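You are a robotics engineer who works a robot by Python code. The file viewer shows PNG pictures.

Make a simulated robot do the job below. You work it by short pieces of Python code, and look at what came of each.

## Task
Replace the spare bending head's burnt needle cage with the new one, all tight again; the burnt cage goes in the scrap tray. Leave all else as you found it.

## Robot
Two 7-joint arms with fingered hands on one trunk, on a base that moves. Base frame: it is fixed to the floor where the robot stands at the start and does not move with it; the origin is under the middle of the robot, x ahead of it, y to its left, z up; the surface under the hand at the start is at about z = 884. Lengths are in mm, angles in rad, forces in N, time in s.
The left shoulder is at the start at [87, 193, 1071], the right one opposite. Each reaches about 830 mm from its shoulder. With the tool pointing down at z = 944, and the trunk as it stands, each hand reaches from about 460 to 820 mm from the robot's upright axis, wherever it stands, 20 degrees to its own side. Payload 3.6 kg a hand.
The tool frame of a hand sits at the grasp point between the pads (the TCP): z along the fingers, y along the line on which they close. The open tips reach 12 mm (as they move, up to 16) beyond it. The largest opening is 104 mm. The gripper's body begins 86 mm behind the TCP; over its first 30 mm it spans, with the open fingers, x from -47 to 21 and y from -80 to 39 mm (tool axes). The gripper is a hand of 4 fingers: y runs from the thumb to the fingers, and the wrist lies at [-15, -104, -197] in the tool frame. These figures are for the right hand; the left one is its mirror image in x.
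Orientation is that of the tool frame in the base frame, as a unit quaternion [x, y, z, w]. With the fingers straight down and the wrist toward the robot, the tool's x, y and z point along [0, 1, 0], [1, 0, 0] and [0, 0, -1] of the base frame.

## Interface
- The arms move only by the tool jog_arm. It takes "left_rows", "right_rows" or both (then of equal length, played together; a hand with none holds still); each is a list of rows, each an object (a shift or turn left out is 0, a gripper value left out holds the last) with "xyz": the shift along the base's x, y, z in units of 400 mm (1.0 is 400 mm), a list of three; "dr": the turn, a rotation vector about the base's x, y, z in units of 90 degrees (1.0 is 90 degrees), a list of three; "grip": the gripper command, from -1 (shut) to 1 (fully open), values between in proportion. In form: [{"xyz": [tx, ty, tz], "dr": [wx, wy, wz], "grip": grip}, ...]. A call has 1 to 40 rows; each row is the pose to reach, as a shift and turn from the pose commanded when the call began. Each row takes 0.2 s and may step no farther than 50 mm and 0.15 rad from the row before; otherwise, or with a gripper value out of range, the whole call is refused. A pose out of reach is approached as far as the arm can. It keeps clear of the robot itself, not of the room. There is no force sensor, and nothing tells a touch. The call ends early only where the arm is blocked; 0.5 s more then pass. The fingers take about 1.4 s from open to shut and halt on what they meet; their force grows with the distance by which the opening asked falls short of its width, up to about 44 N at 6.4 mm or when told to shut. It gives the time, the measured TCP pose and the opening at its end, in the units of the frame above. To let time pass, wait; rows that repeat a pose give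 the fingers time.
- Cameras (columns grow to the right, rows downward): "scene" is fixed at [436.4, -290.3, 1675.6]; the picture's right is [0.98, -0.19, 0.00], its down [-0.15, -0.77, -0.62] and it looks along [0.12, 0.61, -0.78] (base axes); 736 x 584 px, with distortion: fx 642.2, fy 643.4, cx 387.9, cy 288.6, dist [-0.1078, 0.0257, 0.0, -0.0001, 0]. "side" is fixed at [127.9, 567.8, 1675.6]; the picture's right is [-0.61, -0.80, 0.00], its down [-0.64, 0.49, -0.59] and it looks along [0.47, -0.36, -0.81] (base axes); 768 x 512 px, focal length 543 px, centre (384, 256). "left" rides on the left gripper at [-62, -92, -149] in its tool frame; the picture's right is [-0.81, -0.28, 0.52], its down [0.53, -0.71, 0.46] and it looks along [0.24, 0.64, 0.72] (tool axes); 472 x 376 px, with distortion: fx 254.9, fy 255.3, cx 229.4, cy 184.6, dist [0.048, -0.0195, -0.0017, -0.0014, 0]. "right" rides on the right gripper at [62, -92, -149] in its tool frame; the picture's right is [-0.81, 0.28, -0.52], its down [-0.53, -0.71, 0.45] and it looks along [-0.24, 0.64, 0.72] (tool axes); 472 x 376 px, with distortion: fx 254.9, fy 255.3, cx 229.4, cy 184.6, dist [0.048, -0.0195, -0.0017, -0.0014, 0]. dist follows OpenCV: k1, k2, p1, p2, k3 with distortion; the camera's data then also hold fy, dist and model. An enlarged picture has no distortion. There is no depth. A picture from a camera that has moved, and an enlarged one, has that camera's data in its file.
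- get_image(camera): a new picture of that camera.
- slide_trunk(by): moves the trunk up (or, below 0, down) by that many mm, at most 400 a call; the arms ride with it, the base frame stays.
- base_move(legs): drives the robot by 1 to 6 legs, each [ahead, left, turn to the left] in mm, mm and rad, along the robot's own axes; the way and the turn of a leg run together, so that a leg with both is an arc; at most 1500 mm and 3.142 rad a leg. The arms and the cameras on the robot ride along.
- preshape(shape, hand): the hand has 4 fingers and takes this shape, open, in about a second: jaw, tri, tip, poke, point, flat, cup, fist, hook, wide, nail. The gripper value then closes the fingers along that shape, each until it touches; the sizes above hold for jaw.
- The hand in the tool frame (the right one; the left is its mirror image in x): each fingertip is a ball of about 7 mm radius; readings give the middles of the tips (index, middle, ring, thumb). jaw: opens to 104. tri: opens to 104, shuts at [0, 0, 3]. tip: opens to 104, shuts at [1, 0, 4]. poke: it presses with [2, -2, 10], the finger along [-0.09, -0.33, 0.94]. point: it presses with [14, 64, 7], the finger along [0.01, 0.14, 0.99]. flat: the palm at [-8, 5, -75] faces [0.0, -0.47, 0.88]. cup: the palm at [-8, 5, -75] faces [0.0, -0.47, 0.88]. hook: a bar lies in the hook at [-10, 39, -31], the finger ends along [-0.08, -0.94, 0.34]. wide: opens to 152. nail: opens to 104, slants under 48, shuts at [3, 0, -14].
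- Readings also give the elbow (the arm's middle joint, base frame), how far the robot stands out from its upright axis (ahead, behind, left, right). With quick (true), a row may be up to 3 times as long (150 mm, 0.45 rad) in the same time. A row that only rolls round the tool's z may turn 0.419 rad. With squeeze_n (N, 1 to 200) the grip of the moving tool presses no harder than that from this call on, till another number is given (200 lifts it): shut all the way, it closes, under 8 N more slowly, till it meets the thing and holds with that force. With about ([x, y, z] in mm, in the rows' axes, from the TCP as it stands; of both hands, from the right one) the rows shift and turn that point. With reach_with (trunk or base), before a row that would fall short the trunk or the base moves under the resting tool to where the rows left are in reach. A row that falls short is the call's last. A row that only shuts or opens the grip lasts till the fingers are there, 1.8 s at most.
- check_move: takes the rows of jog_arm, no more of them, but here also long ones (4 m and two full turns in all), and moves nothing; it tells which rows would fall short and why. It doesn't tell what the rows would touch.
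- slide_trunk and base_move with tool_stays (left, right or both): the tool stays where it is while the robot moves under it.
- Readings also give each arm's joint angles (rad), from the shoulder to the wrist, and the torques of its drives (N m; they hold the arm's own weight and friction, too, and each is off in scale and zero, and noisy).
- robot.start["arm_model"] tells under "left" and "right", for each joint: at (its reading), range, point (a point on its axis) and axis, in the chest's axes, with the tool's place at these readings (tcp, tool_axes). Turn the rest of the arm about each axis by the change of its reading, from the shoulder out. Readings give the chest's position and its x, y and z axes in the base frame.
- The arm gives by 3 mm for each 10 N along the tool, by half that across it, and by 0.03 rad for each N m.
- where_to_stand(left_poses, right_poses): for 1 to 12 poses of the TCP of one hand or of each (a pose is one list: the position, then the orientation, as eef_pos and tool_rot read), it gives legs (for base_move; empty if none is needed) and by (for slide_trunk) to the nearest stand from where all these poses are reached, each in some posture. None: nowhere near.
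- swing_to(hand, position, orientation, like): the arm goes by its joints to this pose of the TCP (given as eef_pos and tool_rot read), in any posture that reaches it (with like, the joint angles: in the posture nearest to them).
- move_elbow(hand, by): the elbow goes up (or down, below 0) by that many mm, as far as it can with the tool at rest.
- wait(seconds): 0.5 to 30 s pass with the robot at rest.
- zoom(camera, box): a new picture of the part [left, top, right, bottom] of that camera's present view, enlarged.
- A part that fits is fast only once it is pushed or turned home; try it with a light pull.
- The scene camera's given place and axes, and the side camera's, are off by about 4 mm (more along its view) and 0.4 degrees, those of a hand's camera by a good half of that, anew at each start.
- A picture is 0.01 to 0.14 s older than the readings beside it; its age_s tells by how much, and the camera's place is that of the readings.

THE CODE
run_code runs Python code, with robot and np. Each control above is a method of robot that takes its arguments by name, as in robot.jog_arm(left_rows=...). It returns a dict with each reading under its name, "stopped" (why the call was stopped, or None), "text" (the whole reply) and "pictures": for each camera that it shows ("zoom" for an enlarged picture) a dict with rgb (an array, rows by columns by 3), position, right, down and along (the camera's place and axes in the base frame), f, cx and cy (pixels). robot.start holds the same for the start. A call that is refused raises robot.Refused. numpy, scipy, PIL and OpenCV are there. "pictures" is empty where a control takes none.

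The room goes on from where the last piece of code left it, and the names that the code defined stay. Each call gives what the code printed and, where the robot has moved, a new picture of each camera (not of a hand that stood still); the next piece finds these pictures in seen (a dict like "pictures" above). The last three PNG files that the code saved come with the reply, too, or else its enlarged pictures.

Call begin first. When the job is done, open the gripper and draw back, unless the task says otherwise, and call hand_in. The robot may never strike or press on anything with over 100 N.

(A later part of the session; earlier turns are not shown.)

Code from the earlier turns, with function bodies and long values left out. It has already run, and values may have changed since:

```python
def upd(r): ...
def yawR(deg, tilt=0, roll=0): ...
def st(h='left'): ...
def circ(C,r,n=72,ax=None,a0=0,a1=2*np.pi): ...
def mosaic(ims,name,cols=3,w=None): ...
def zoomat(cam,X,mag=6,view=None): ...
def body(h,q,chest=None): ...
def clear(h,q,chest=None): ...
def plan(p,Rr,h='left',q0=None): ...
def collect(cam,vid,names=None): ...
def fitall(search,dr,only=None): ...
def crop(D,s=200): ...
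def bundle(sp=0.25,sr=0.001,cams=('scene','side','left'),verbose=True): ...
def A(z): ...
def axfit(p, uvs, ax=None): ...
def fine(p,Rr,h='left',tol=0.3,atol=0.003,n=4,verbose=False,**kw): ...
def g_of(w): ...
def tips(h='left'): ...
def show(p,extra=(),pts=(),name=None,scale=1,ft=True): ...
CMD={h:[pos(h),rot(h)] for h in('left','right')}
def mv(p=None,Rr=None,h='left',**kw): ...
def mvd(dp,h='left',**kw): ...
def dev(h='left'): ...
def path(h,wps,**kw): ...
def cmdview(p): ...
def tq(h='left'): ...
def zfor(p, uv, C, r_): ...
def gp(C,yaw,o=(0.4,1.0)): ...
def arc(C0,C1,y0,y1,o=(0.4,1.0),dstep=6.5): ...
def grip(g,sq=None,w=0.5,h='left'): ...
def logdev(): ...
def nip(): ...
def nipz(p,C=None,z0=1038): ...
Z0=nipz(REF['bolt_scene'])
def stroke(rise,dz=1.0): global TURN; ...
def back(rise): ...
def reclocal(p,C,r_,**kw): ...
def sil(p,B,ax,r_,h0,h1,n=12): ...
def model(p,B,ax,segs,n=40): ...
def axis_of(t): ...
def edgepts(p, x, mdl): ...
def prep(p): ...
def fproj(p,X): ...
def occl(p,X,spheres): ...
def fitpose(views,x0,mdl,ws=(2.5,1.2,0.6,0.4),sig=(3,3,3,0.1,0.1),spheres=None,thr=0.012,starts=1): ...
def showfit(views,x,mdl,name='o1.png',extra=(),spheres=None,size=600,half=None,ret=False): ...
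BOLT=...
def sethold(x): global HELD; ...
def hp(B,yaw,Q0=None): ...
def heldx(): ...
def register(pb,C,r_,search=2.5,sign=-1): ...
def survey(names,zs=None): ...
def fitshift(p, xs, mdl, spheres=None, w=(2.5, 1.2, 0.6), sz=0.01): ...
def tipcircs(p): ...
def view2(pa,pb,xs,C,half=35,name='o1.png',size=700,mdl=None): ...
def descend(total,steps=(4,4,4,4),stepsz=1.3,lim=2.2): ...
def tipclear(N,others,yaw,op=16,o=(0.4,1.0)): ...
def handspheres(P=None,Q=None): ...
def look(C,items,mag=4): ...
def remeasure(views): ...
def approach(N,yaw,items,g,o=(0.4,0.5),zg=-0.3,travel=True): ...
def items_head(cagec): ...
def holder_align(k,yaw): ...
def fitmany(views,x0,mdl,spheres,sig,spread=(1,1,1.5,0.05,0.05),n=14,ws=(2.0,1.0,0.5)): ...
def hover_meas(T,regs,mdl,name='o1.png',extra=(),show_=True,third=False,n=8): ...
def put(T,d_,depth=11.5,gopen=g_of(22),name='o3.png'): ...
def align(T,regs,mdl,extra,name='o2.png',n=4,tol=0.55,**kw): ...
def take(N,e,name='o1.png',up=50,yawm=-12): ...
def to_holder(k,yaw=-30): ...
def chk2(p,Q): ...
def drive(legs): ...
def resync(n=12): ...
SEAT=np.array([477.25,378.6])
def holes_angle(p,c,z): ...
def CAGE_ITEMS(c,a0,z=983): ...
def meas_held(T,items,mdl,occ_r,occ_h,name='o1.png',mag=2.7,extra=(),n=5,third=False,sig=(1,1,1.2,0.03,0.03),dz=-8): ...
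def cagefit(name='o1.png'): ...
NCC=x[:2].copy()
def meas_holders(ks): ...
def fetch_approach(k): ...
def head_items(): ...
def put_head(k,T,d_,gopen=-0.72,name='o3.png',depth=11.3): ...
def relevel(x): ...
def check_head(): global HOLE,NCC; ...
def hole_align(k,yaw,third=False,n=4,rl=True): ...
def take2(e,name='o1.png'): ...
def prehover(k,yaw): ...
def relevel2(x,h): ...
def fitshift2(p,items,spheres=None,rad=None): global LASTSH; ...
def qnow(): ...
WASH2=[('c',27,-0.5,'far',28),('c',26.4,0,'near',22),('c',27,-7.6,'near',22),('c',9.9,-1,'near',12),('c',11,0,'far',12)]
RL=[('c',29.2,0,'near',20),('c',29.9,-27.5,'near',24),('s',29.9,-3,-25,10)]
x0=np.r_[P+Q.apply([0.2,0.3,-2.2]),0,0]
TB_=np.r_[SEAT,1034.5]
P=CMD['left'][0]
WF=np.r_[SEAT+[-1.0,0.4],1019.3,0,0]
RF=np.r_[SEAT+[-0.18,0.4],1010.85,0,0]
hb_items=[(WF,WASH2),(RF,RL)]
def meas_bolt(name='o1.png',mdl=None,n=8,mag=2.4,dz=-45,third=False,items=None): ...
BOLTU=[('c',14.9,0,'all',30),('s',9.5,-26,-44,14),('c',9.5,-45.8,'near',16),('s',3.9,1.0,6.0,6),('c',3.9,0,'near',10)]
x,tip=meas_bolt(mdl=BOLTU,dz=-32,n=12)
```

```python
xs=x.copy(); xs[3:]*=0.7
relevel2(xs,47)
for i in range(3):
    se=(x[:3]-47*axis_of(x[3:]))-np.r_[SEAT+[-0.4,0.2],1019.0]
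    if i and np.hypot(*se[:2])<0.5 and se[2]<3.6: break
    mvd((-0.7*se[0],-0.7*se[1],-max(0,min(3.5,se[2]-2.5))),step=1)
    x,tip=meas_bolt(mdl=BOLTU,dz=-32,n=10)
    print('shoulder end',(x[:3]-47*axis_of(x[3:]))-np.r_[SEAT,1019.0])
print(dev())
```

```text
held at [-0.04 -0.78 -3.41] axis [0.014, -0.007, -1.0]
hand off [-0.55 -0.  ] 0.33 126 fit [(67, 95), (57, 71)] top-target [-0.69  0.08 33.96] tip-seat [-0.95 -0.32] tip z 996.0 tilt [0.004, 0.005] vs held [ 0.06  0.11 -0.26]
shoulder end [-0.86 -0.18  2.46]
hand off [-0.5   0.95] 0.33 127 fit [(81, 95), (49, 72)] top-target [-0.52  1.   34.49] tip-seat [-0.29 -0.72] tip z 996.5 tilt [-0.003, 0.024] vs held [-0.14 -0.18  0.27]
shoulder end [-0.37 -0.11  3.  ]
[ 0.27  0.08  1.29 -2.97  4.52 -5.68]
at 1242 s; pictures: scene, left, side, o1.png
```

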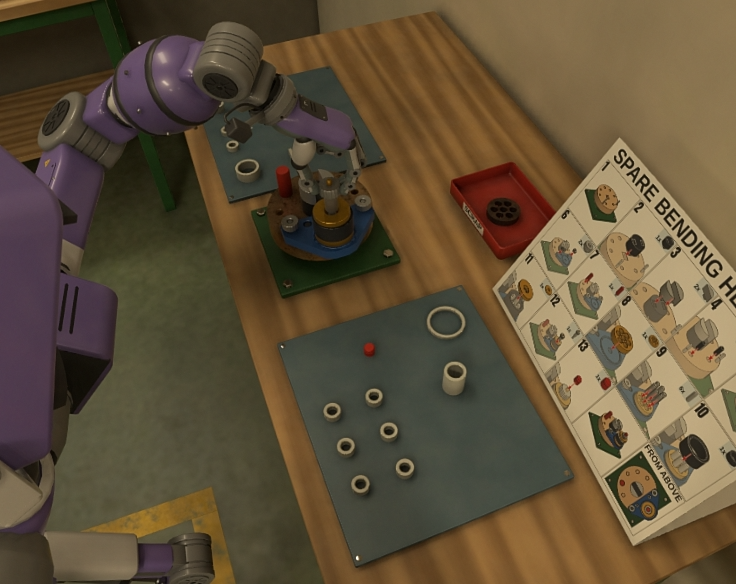

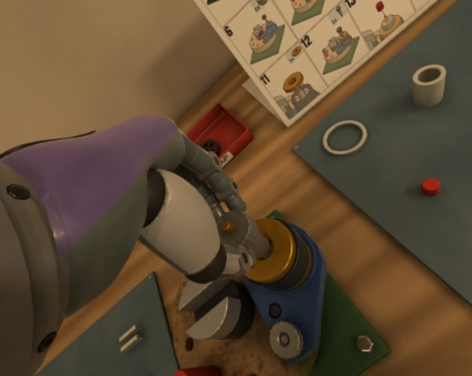

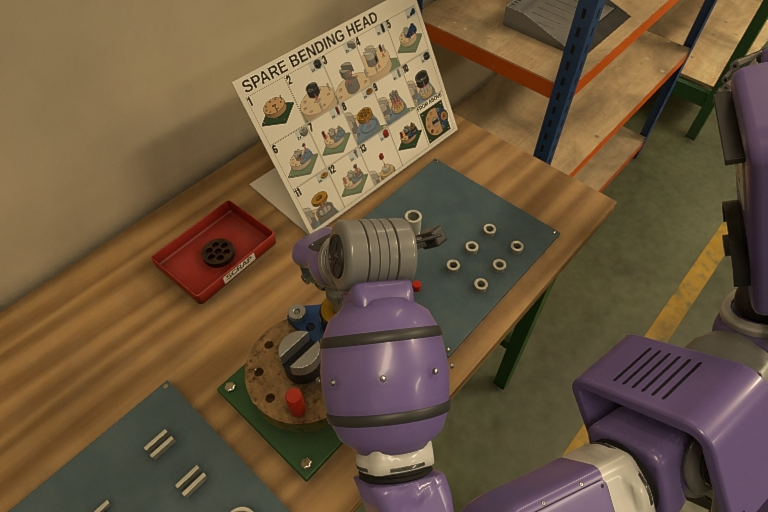

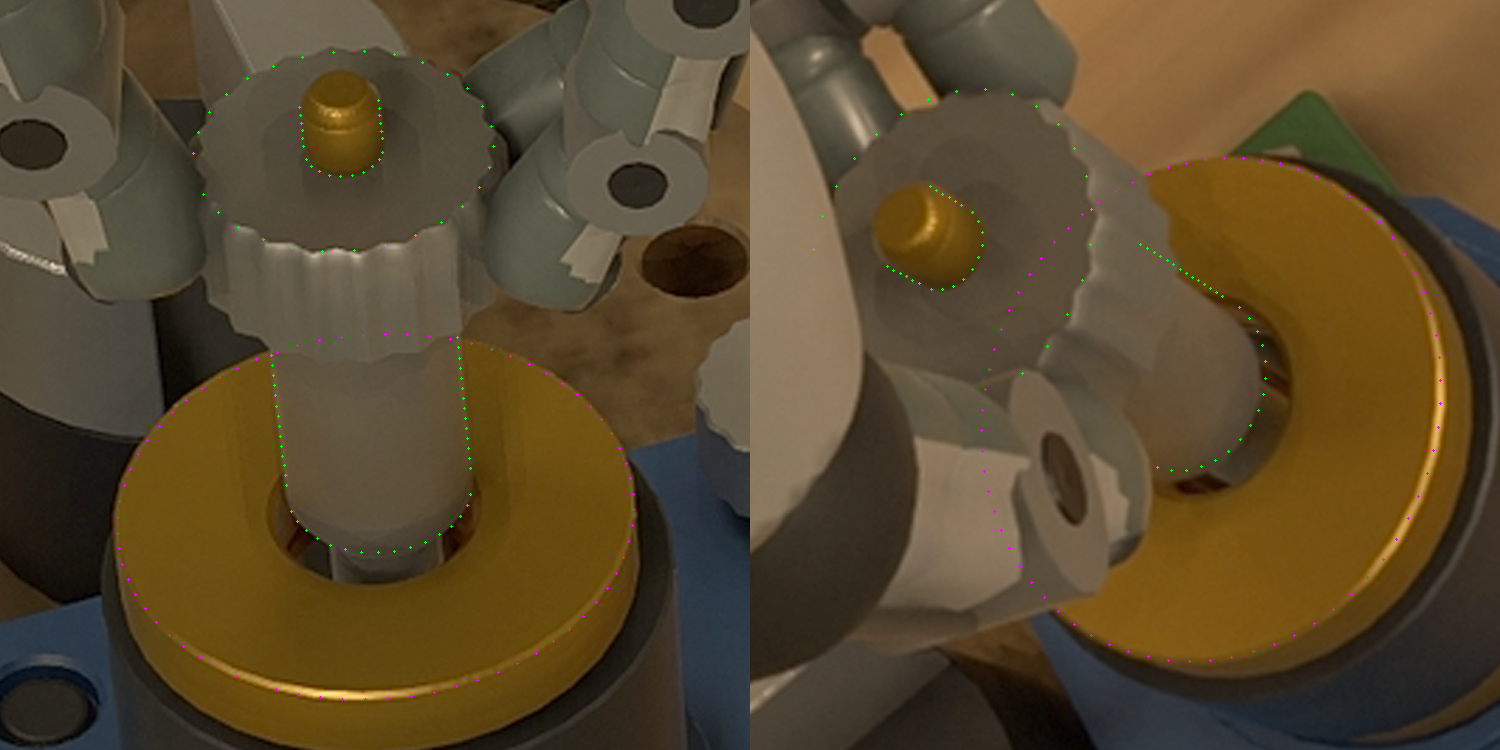

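```python
mvd((0,-0.3,-1),step=1)
ok=descend(10,steps=(3,3,4),stepsz=1.0,lim=2.6); print(ok)
BOLTV=[('c',14.9,0,'all',30),('s',9.5,-24,-36,12),('s',3.9,1.0,6.0,6),('c',3.9,0,'near',10)]
x,tip=meas_bolt(mdl=BOLTV,dz=-28,n=10,items=[(RF,RL),(np.r_[NCC,983,0,0],[('c',29,-9,'near',16)])])
```

```text
down 3 [ 0.57 -0.12  0.29] [ -7.6  17.5   4.3   9.6  18.2   4.5   0.1 -20.9   3.2]
  down 6 [-0.03 -0.92  0.79] [ -7.6  17.5   4.3   9.6  18.2   4.5   0.1 -20.9   3.2]
  down 10 [ 1.37  0.28 -0.11] [ -7.6  17.5   4.3   9.6  18.2   4.5   0.1 -20.9   3.2]
True
hand off [-0.    0.25] 0.31 80 fit [(60, 75), (43, 54)] top-target [ 0.31  0.09 22.84] tip-seat [ 0.11 -2.71] tip z 984.9 tilt [0.003, 0.039] vs held [ 0.19 -0.09 -0.38]
at 1247 s; pictures: scene, left, side, o1.png
```

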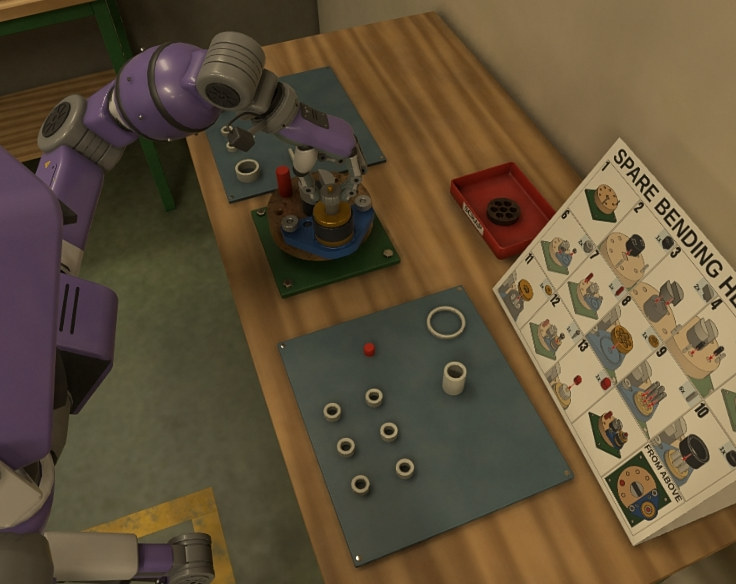

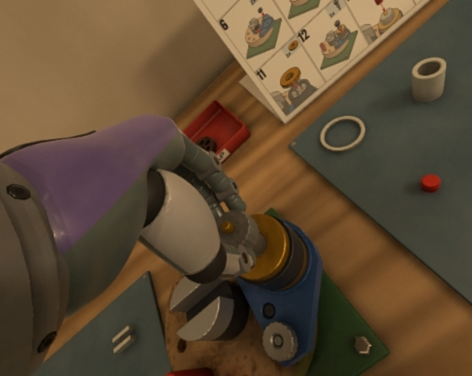

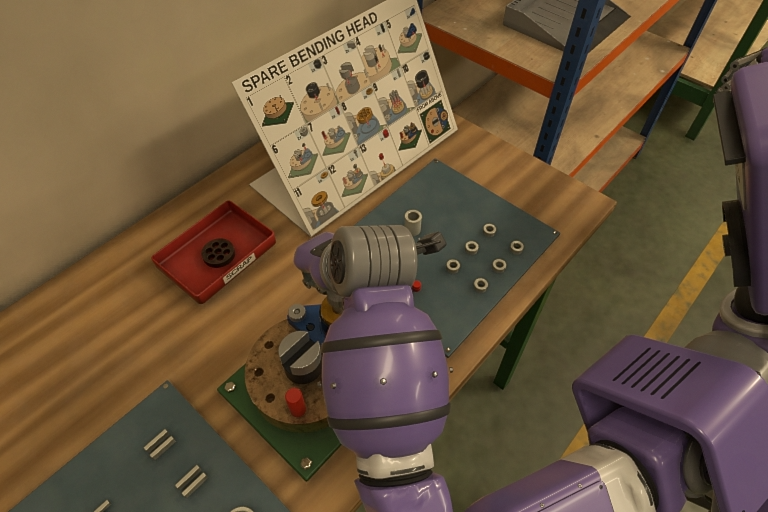

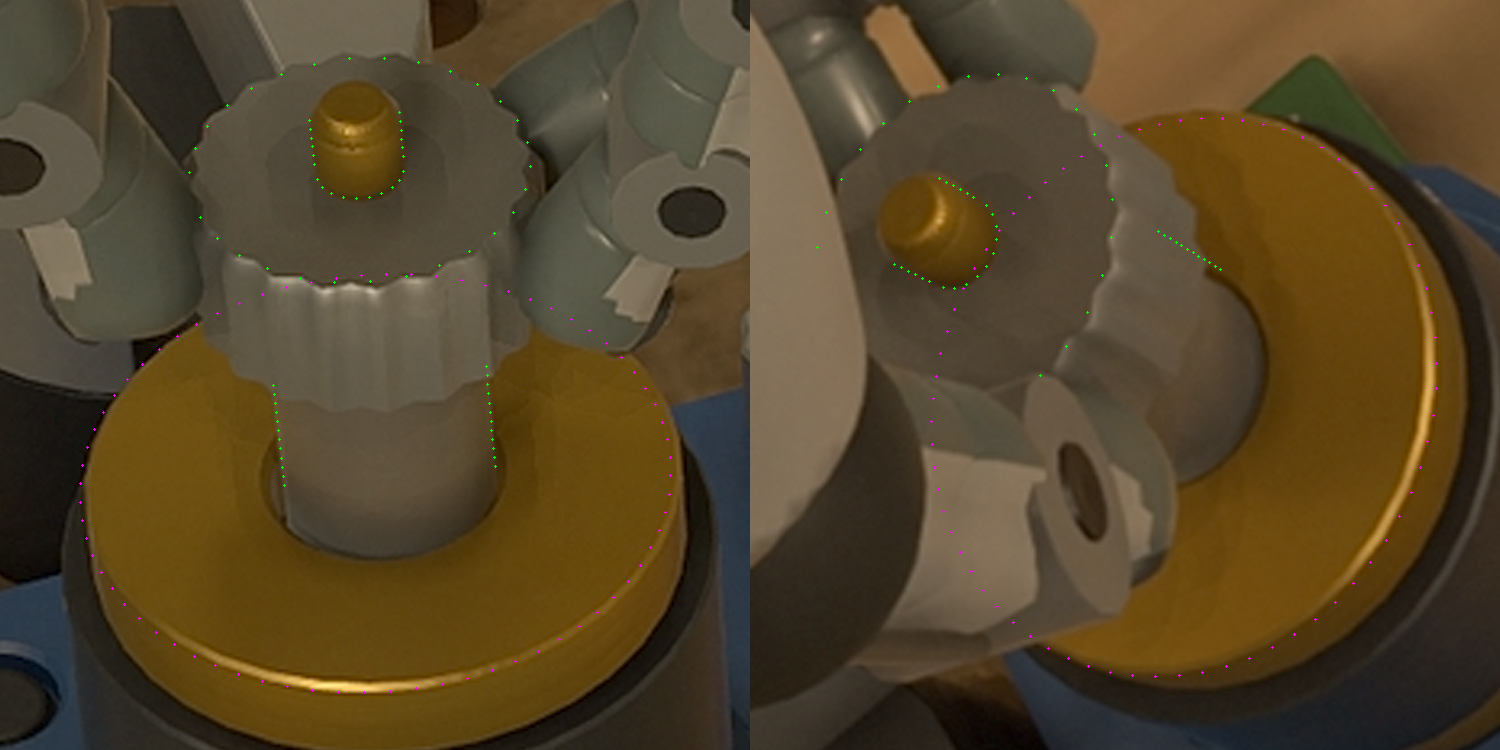

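```python
mvd((-0.2,0,-1),step=1)
ok=descend(12,steps=(3,3,3,3),stepsz=1.0,lim=2.6); print(ok)
BOLTW=[('c',14.9,0,'all',36),('s',3.9,1.0,6.0,6),('c',3.9,0,'near',10)]
ritems2=[(RF,RL),(np.r_[NCC,983,0,0],[('c',29,-9,'near',16)])]
x,tip=meas_bolt(mdl=BOLTW,dz=-20,n=6,items=ritems2)
```

```text
down 3 [0.87 0.68 1.69] [ -7.6  17.5   4.3   9.6  18.2   4.5   0.1 -20.9   3.2]
  down 6 [ 1.97  0.78 -0.01] [ -7.6  17.5   4.3   9.6  18.2   4.5   0.1 -20.9   3.2]
  down 9 [-0.03  0.58 -0.21] [ -7.6  17.5   4.3   9.6  18.2   4.5   0.1 -20.9   3.2]
  down 12 [0.17 0.18 2.29] [ -7.6  17.5   4.3   7.8  18.8   3.2  -1.3 -22.2   2.8]
True
hand off [-0.55  0.7 ] 0.3 75 fit [(48, 58), (32, 46)] top-target [-1.62 -0.71 10.96] tip-seat [-1.7  -0.77] tip z 973.0 tilt [0.001, 0.001] vs held [-1.   -1.35  0.74]
at 1252 s; pictures: scene, left, side, o1.png
```

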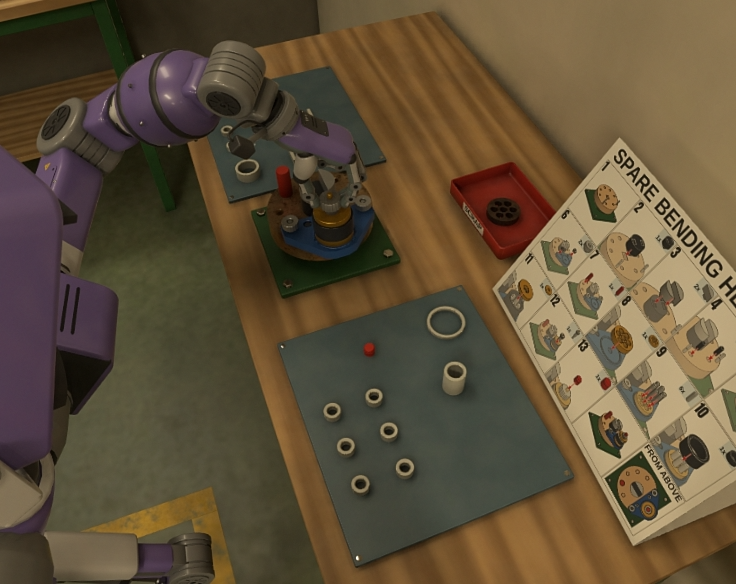

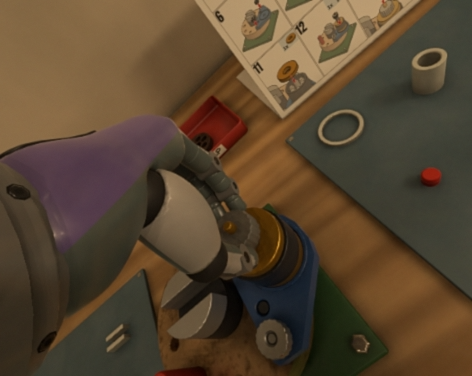

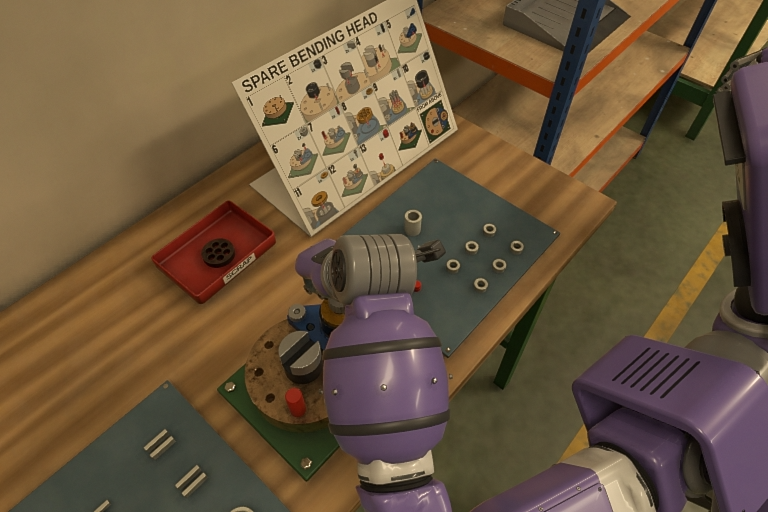

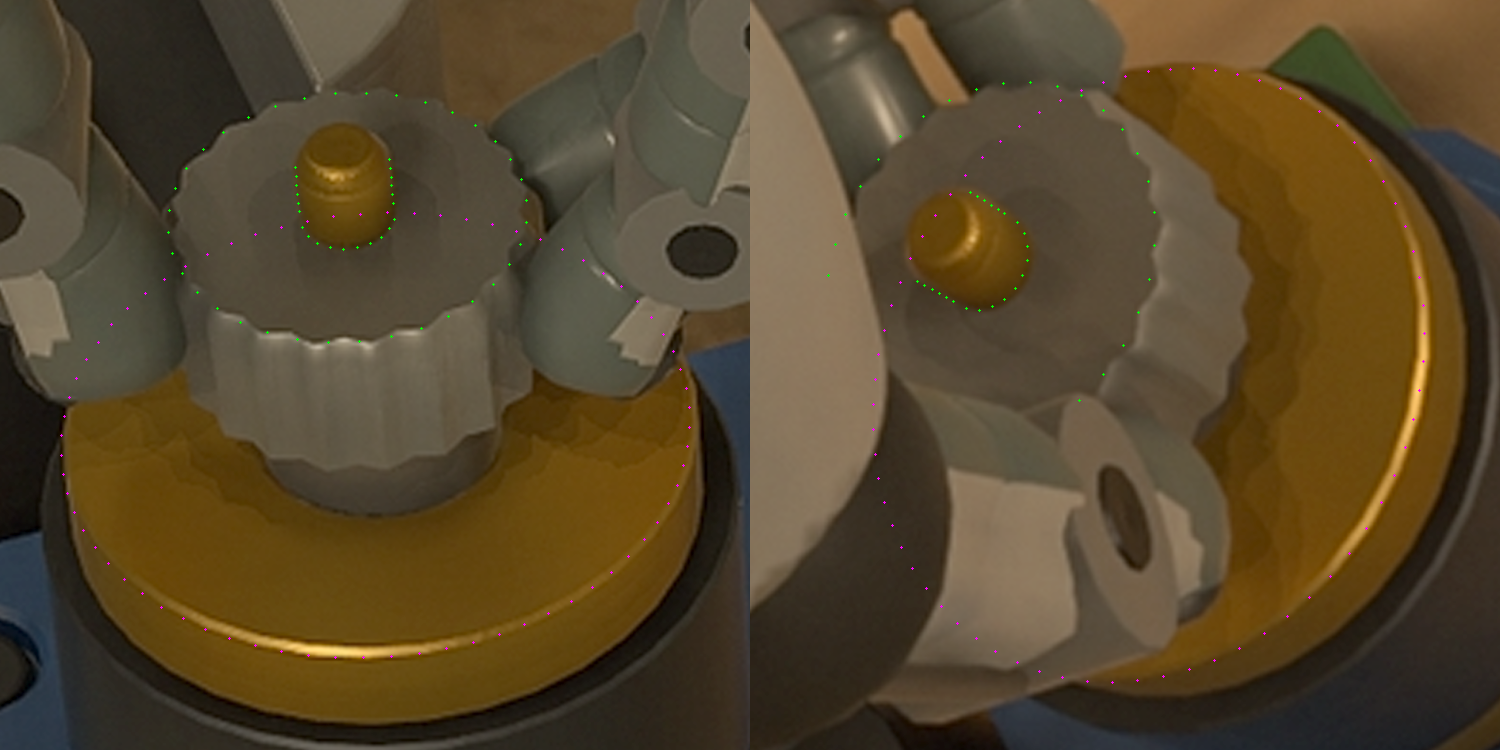

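```python
sethold(np.r_[x[:3]+LASTSH,0,0])
d_=x[:3]-TB_
mvd((-0.75*d_[0],-0.75*d_[1],0.3),step=0.8)
x,tip=meas_bolt(mdl=BOLTW,dz=-20,n=6,items=ritems2); print(dev(),tips()[[0,1,3]].ravel())
d_=x[:3]-TB_
mvd((-0.7*d_[0],-0.7*d_[1],-1.5),step=0.8); print(dev(),tips()[[0,1,3]].ravel())
x,tip=meas_bolt(mdl=BOLTW,dz=-20,n=6,items=ritems2,name='o2.png')
```

```text
held at [-1.37 -1.78 -4.16] axis [0.014, -0.007, -1.0]
hand off [-0.35  0.75] 0.3 79 fit [(44, 57), (31, 46)] top-target [ 0.45  0.8  11.01] tip-seat [-1.4   0.15] tip z 973.0 tilt [0.026, 0.009] vs held [ 0.66  0.93 -0.25]
[ 1.05  0.64 -0.21 -1.56  8.77 -5.66] [ -7.6  17.5   4.3   9.2  17.7   3.6  -0.2 -21.4   2.6]
[ 0.37  1.1   0.89 -2.97  4.52 -5.68] [ -7.6  17.5   4.3   8.9  18.    3.6  -0.2 -21.4   2.6]
hand off [-0.3   0.45] 0.3 77 fit [(49, 58), (27, 46)] top-target [ 0.34 -0.08  9.53] tip-seat [ 0.29 -0.55] tip z 971.5 tilt [0.001, 0.006] vs held [ 0.81  0.91 -0.23]
at 1255 s; pictures: scene, side, o1.png, o2.png
```

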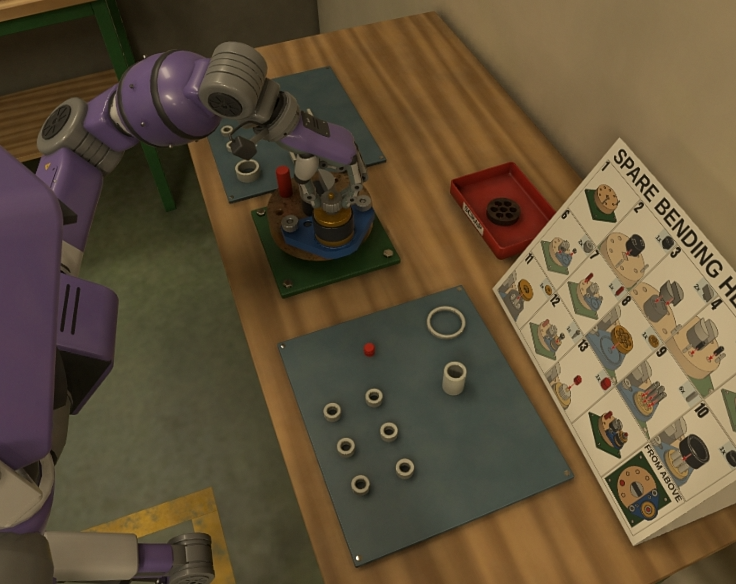

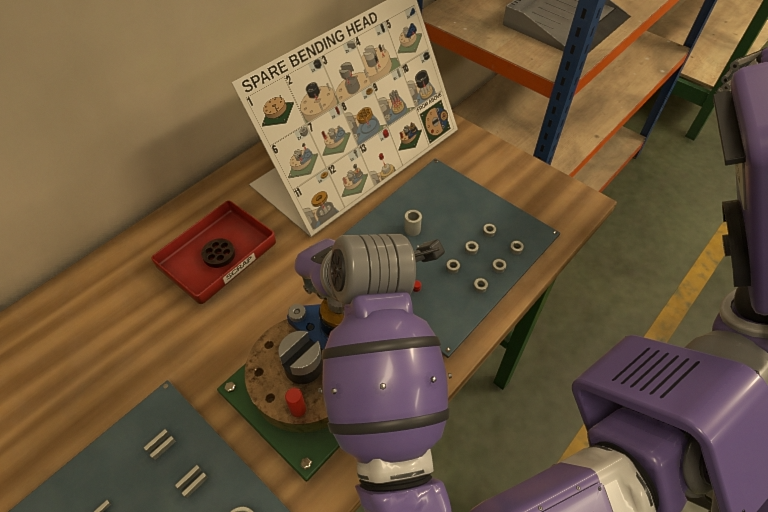

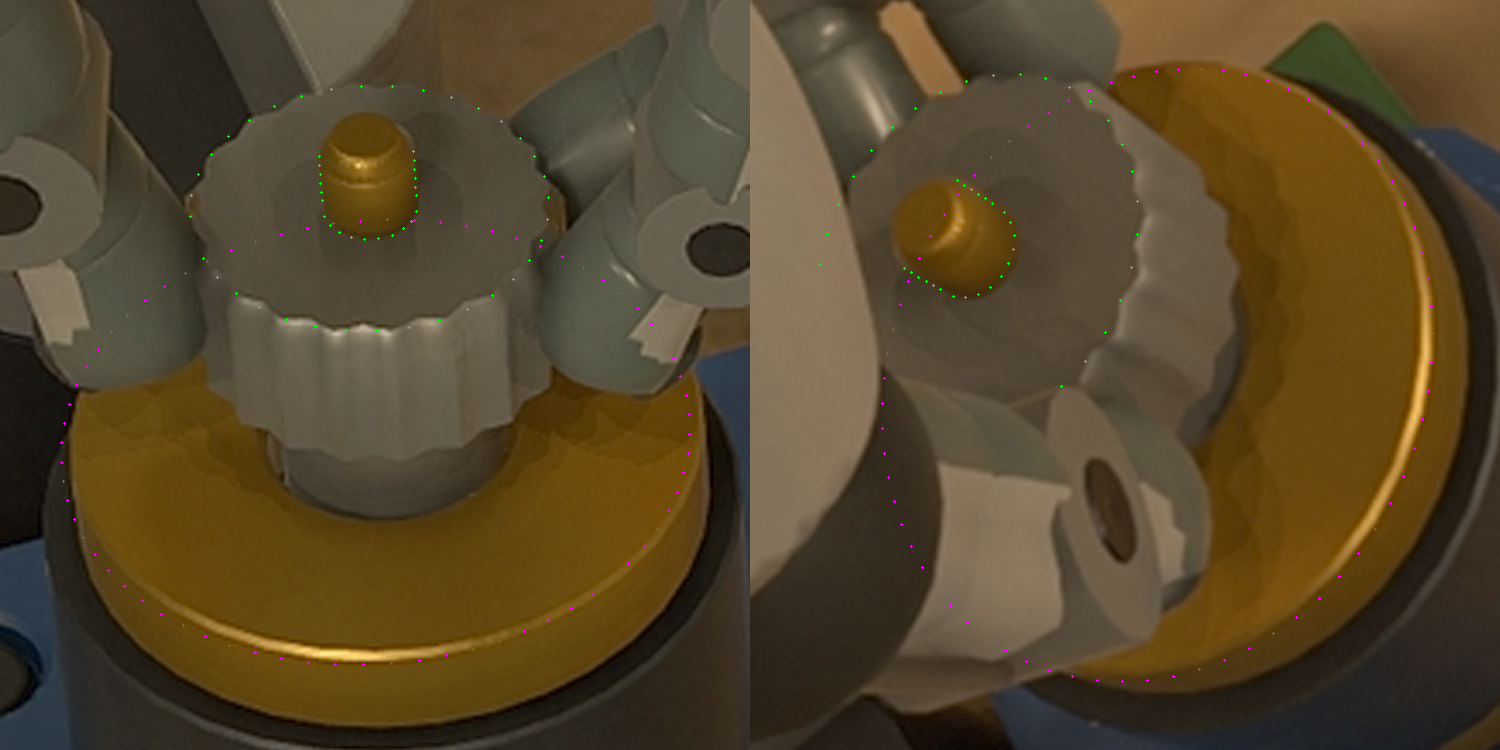

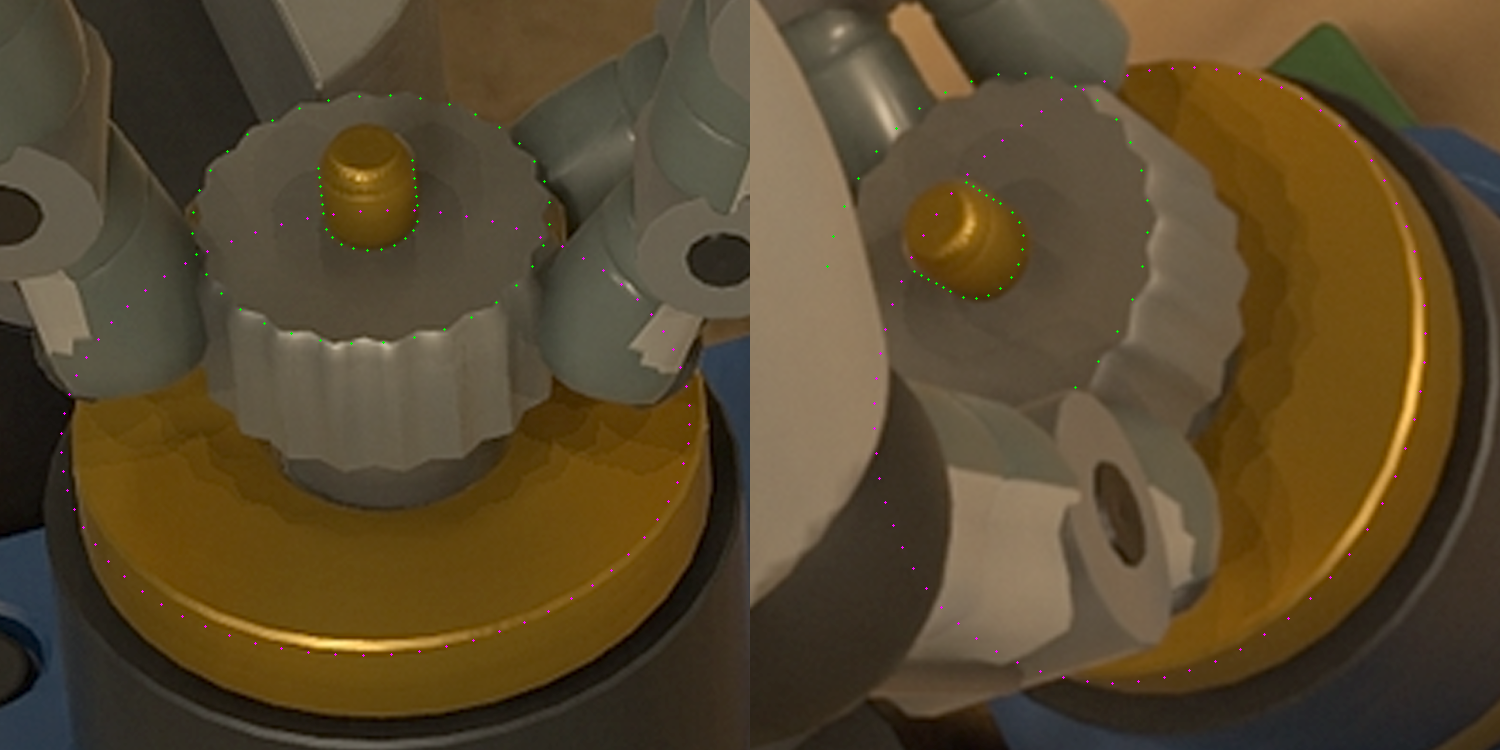

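```python
sethold(np.r_[x[:3]+LASTSH,0,0])
for i in range(4):
    d_=x[:3]-TB_; z_prev=x[2]
    mvd((-0.5*d_[0],-0.5*d_[1],-1.2),step=0.6)
    x,tip=meas_bolt(mdl=BOLTW,dz=-20,n=5,items=ritems2,name='o2.png'); print('   cmd z',CMD['left'][0][2],dev()[:3],tips()[[0,1,3]].ravel(), 'nip',nipz(zoomat('scene',A(1020)),SEAT)-Z0)
    if x[2]+LASTSH[2]-heldx()[2]>1.3: break
```

```text
held at [-0.47 -0.97 -3.92] axis [0.014, -0.007, -1.0]
hand off [-0.1  -0.35] 0.29 76 fit [(47, 58), (28, 46)] top-target [ 0.34 -0.44  8.53] tip-seat [ 0.16 -0.13] tip z 970.5 tilt [0.003, -0.004] vs held [-0.02  0.4   0.19]
   cmd z 1038.9078461436122 [ 1.74 -0.04  1.19] [ -7.6  17.5   4.3   8.9  18.    3.6  -0.2 -21.4   2.6] nip 8.0
hand off [-0.05 -0.6 ] 0.29 75 fit [(48, 58), (27, 46)] top-target [ 0.25 -0.44  7.52] tip-seat [-0.12 -2.14] tip z 969.5 tilt [0.005, 0.024] vs held [0.01 0.43 0.39]
   cmd z 1037.7078461436122 [-0.29 -0.16  0.39] [ -7.6  17.5   4.3   9.7  19.1   4.    0.9 -21.3   3.3] nip 7.2000000000000455
hand off [ 0.25 -0.5 ] 0.29 75 fit [(50, 57), (22, 47)] top-target [-0.06 -0.59  7.76] tip-seat [ 0.11 -2.5 ] tip z 969.8 tilt [-0.002, 0.026] vs held [-0.48 -0.04  1.83]
   cmd z 1036.5078461436121 [-0.46 -0.18  1.09] [ -7.6  17.5   4.3   9.4  17.9   3.1   0.9 -21.1   2.8] nip 7.2000000000000455
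at 1260 s; pictures: scene, left, side, o2.png
```

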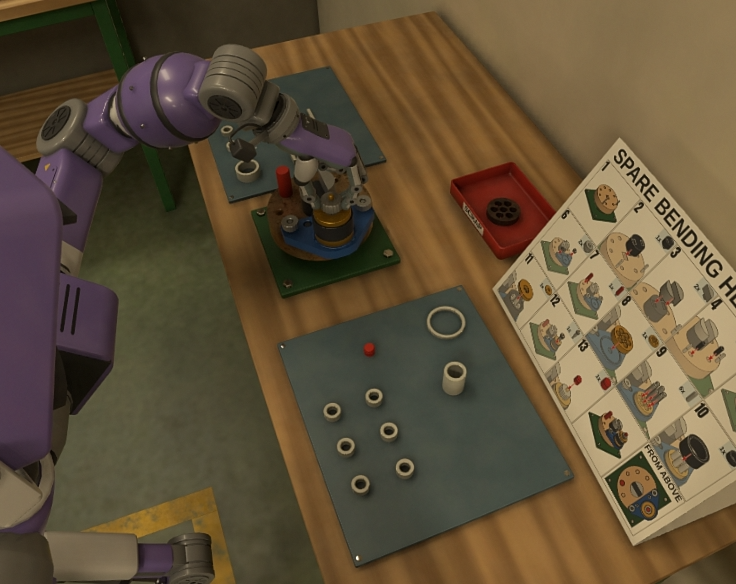

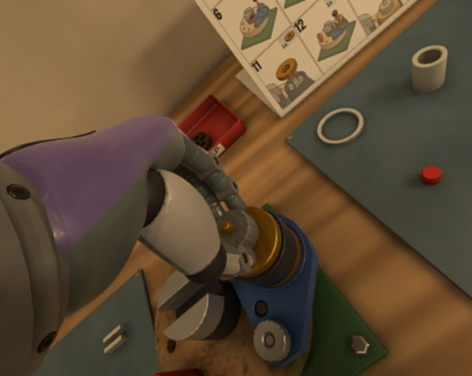

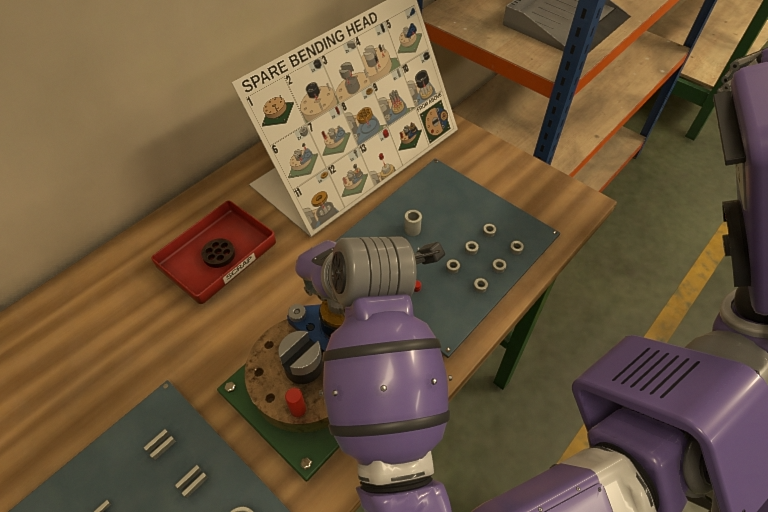

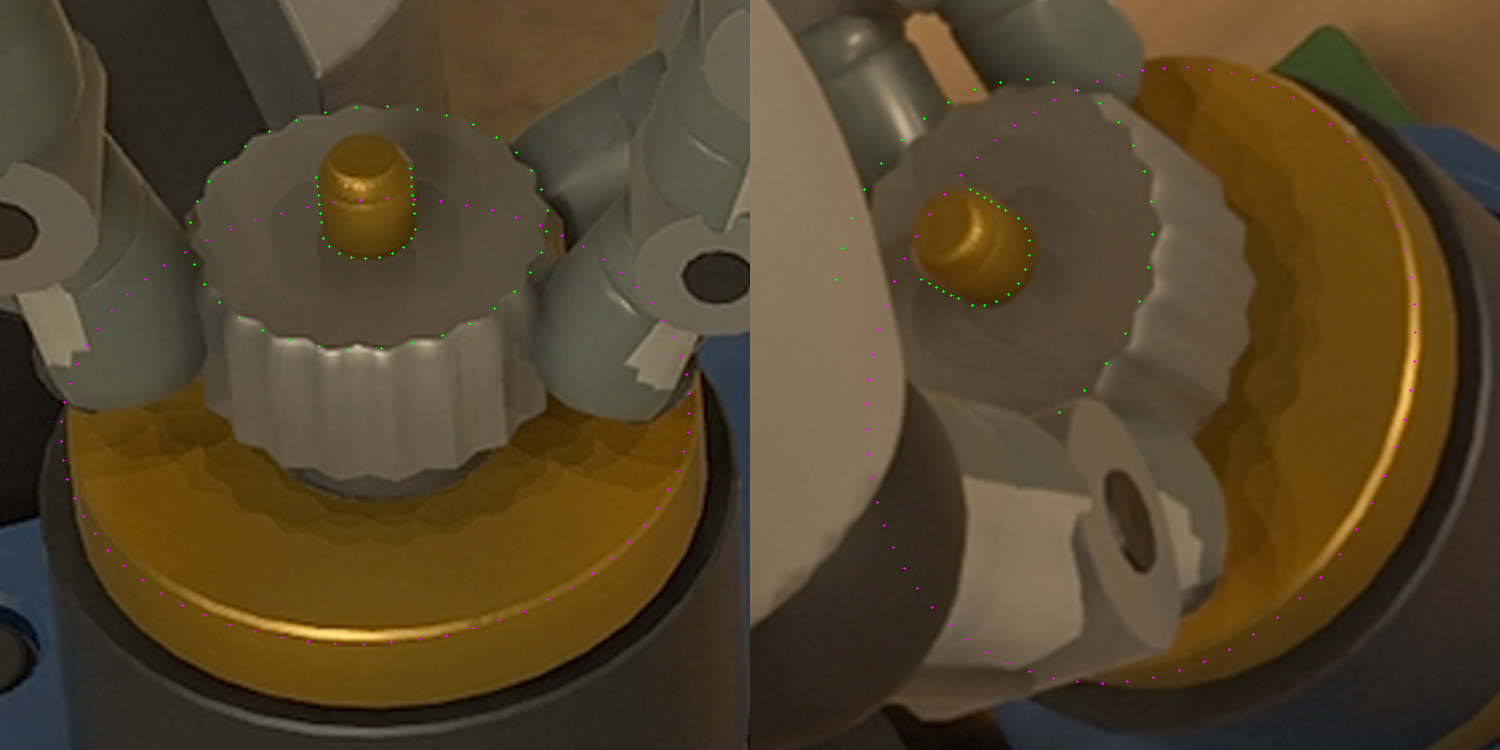

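```python
P,Q=CMD['left']; print(P,Q.inv().apply(np.r_[SEAT,P[2]]-P),(Q*yawR(0).inv()).as_rotvec())
OB=(-0.2,-0.8); CS=SEAT+[0.1,-0.1]
def Sx(z): return np.r_[CS,z]
z=1037.2
path('left',[gp(Sx(z),0,OB)],step=1,astep=0.01)
path('left',arc(Sx(z),Sx(z),0,90,o=OB,dstep=5)); print(dev(),tips()[[0,1,3]].ravel())
path('left',arc(Sx(z-0.6),Sx(z-1.0),90,0,o=OB,dstep=4)); print(dev(),tips()[[0,1,3]].ravel())
upd(robot.wait(seconds=0.5)); p_=zoomat('scene',A(1020)); print('nip',nipz(p_,SEAT)-Z0)
path('left',arc(Sx(z-1.0),Sx(z-1.3),0,-45,o=OB,dstep=4)); print(dev(),tips()[[0,1,3]].ravel())
TURN=135
upd(robot.wait(seconds=0.5)); p2_=zoomat('scene',A(1020)); print('nip',nipz(p2_,SEAT))
mosaic([p_['rgb'],p2_['rgb']],'o1.png',2)
```

```text
[ 478.36  379.08 1036.51] [-0.48 -1.11  0.  ] [0.01 0.01 0.  ]
[ 0.75 -0.4   1.4   2.   -2.   -6.  ] [ -7.6  17.5   4.3   9.7  18.5   4.3  -1.1 -22.    3.7]
[ 0.55 -0.8  -0.2  -5.65 -2.83 -1.41] [ -8.5  18.2   3.3   9.7  18.5   4.3  -0.2 -20.7   2.3]
nip 6.5
[ 0.24 -0.38 -0.2  -5.54 -2.3  -1.36] [ -8.8  18.4   4.3   8.9  18.3   3.4  -0.2 -20.7   2.3]
nip 1051.3
at 1273 s; pictures: scene, left, side, o1.png
```

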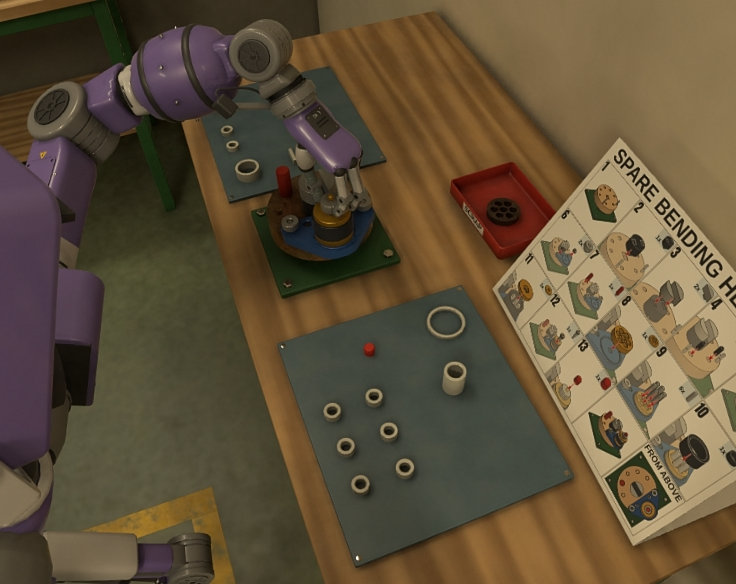

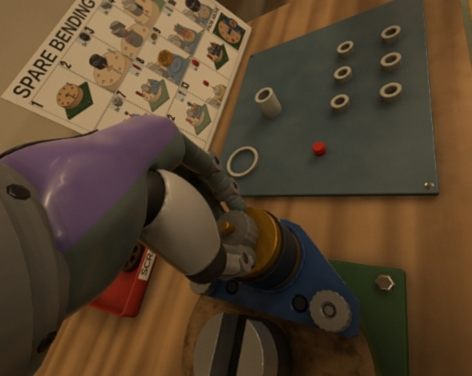

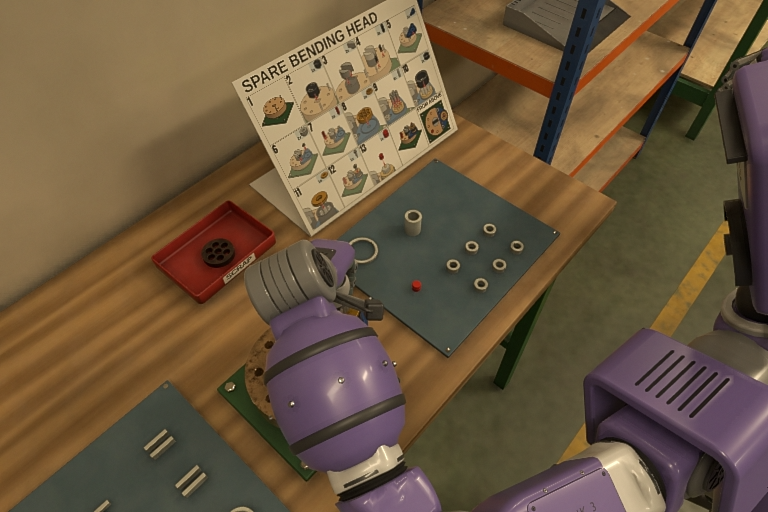

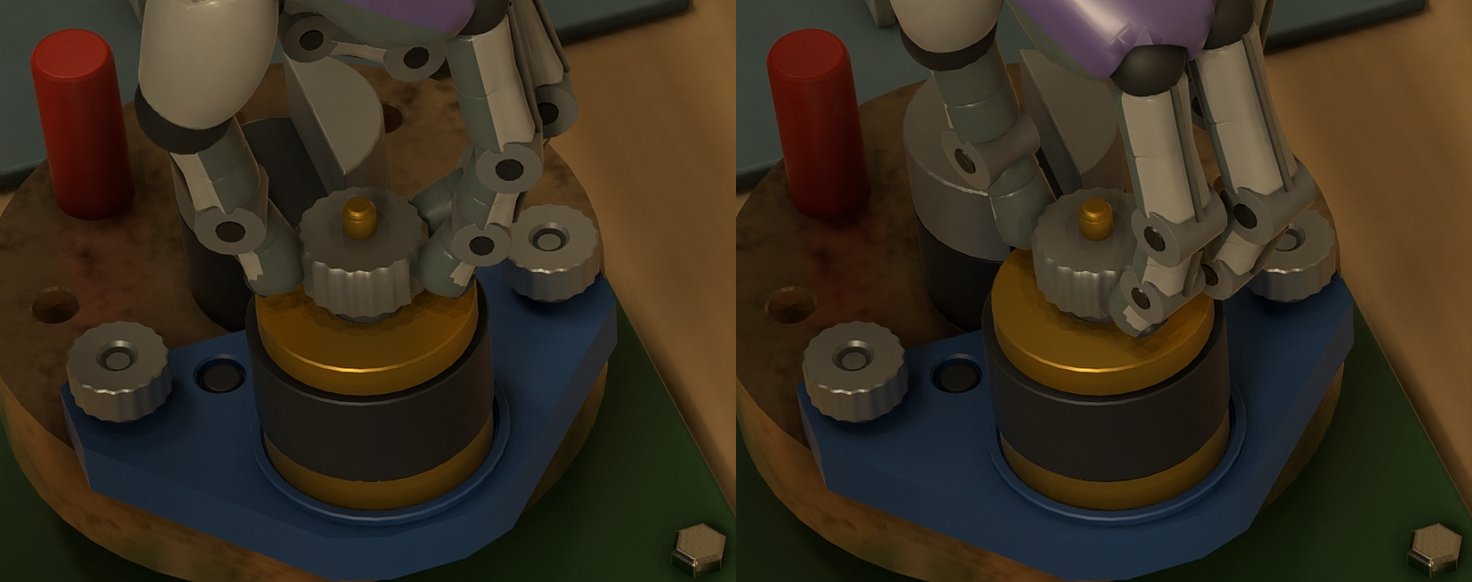

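```python
mvd((0,0,3.5),step=1.2); upd(robot.wait(seconds=0.5)); print('pull: nip',nipz(zoomat('scene',A(1020)),SEAT)-Z0,dev()[:3],tips()[[0,1,3]].ravel())
mvd((0,0,-2.5),step=1.2)
def nip(): 
    upd(robot.wait(seconds=0.5)); p_=zoomat('scene',A(1020)); return round(nipz(p_,SEAT)-Z0,2),p_
print(nip()[0])
```

```text
pull: nip 6.2999999999999545 [ 0.14 -0.58 -3.  ] [ -8.1  18.1   4.1   8.5  18.4   4.   -0.2 -20.7   2.3]
6.3
at 1276 s; pictures: scene, side, 2024_zoom.png, 2027_zoom.png
```

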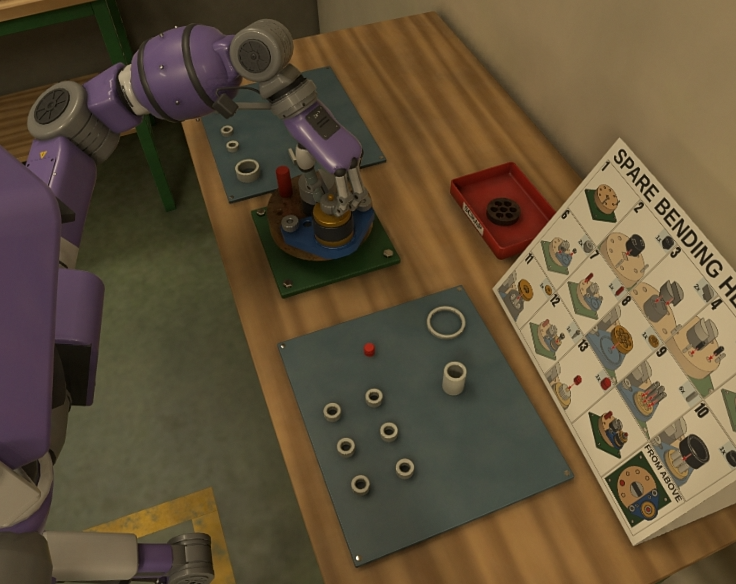

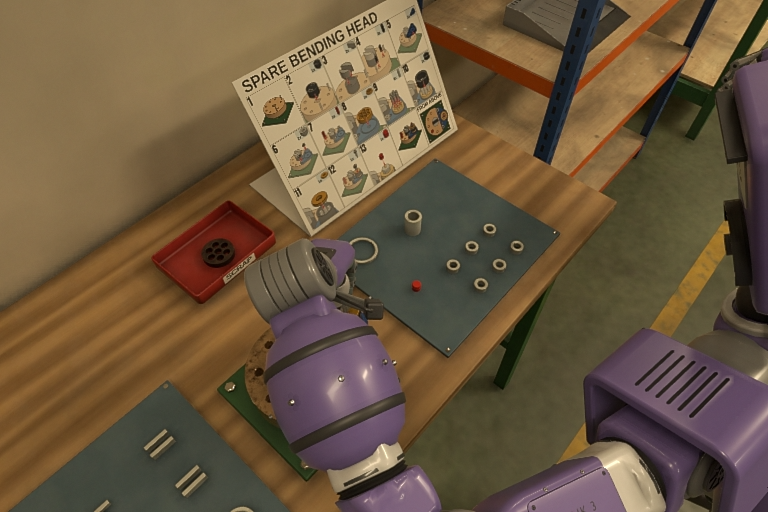

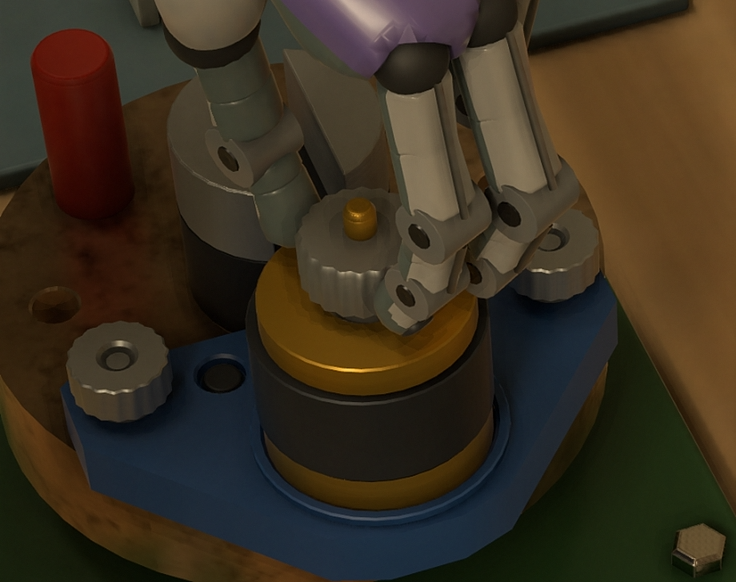

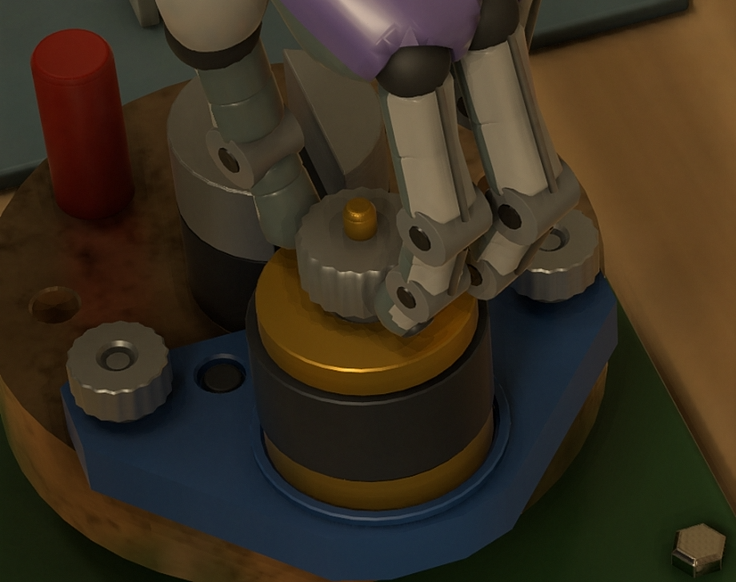

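```python
def instroke(rise,sq=12,y0=90,y1=-45,yfrom=-45,dstep=5):
    global TURN
    z=1032.7+rise
    grip(g_of(48),w=0)
    path('left',[gp(Sx(z),yfrom,OB)],step=1.5)
    path('left',arc(Sx(z),Sx(z),yfrom,y0,o=OB,dstep=6.5))
    grip(-1,sq,w=0.5)
    path('left',arc(Sx(z),Sx(z-0.3-1.75*(y0-y1)/360),y0,y1,o=OB,dstep=dstep)); TURN+=y0-y1
    r_,p_=nip(); print('turned',TURN,'rise',r_,'dev',dev(),tips()[[0,1,3]].ravel())
    return r_,p_
rise_=6.3
for i in range(4):
    r_,p_=instroke(rise_)
    if rise_-r_<0.35: rise_=r_; print('did not sink'); break
    rise_=r_
mosaic([p_['rgb']],'o1.png',1)
```

```text
grip 48.3 [ -8.3  30.8   4.3   8.8  31.3   3.6  -0.4 -32.6   2.7] dev [-0.46 -0.08 -1.   -2.61  1.08 -3.2 ]
grip 24.9 [ -9.   18.9   3.9   9.3  18.    3.7  -0.3 -21.1   2.5] dev [ 0.05 -0.7  -1.5  -4.   -2.   -4.  ]
turned 270 rise 6.0 dev [ 2.64  0.22  0.46 -4.46  0.32 -5.82] [ -7.8  17.6   4.    7.8  18.3   4.3  -0.8 -22.2   3.3]
did not sink
at 1292 s; pictures: scene, side, o1.png
```

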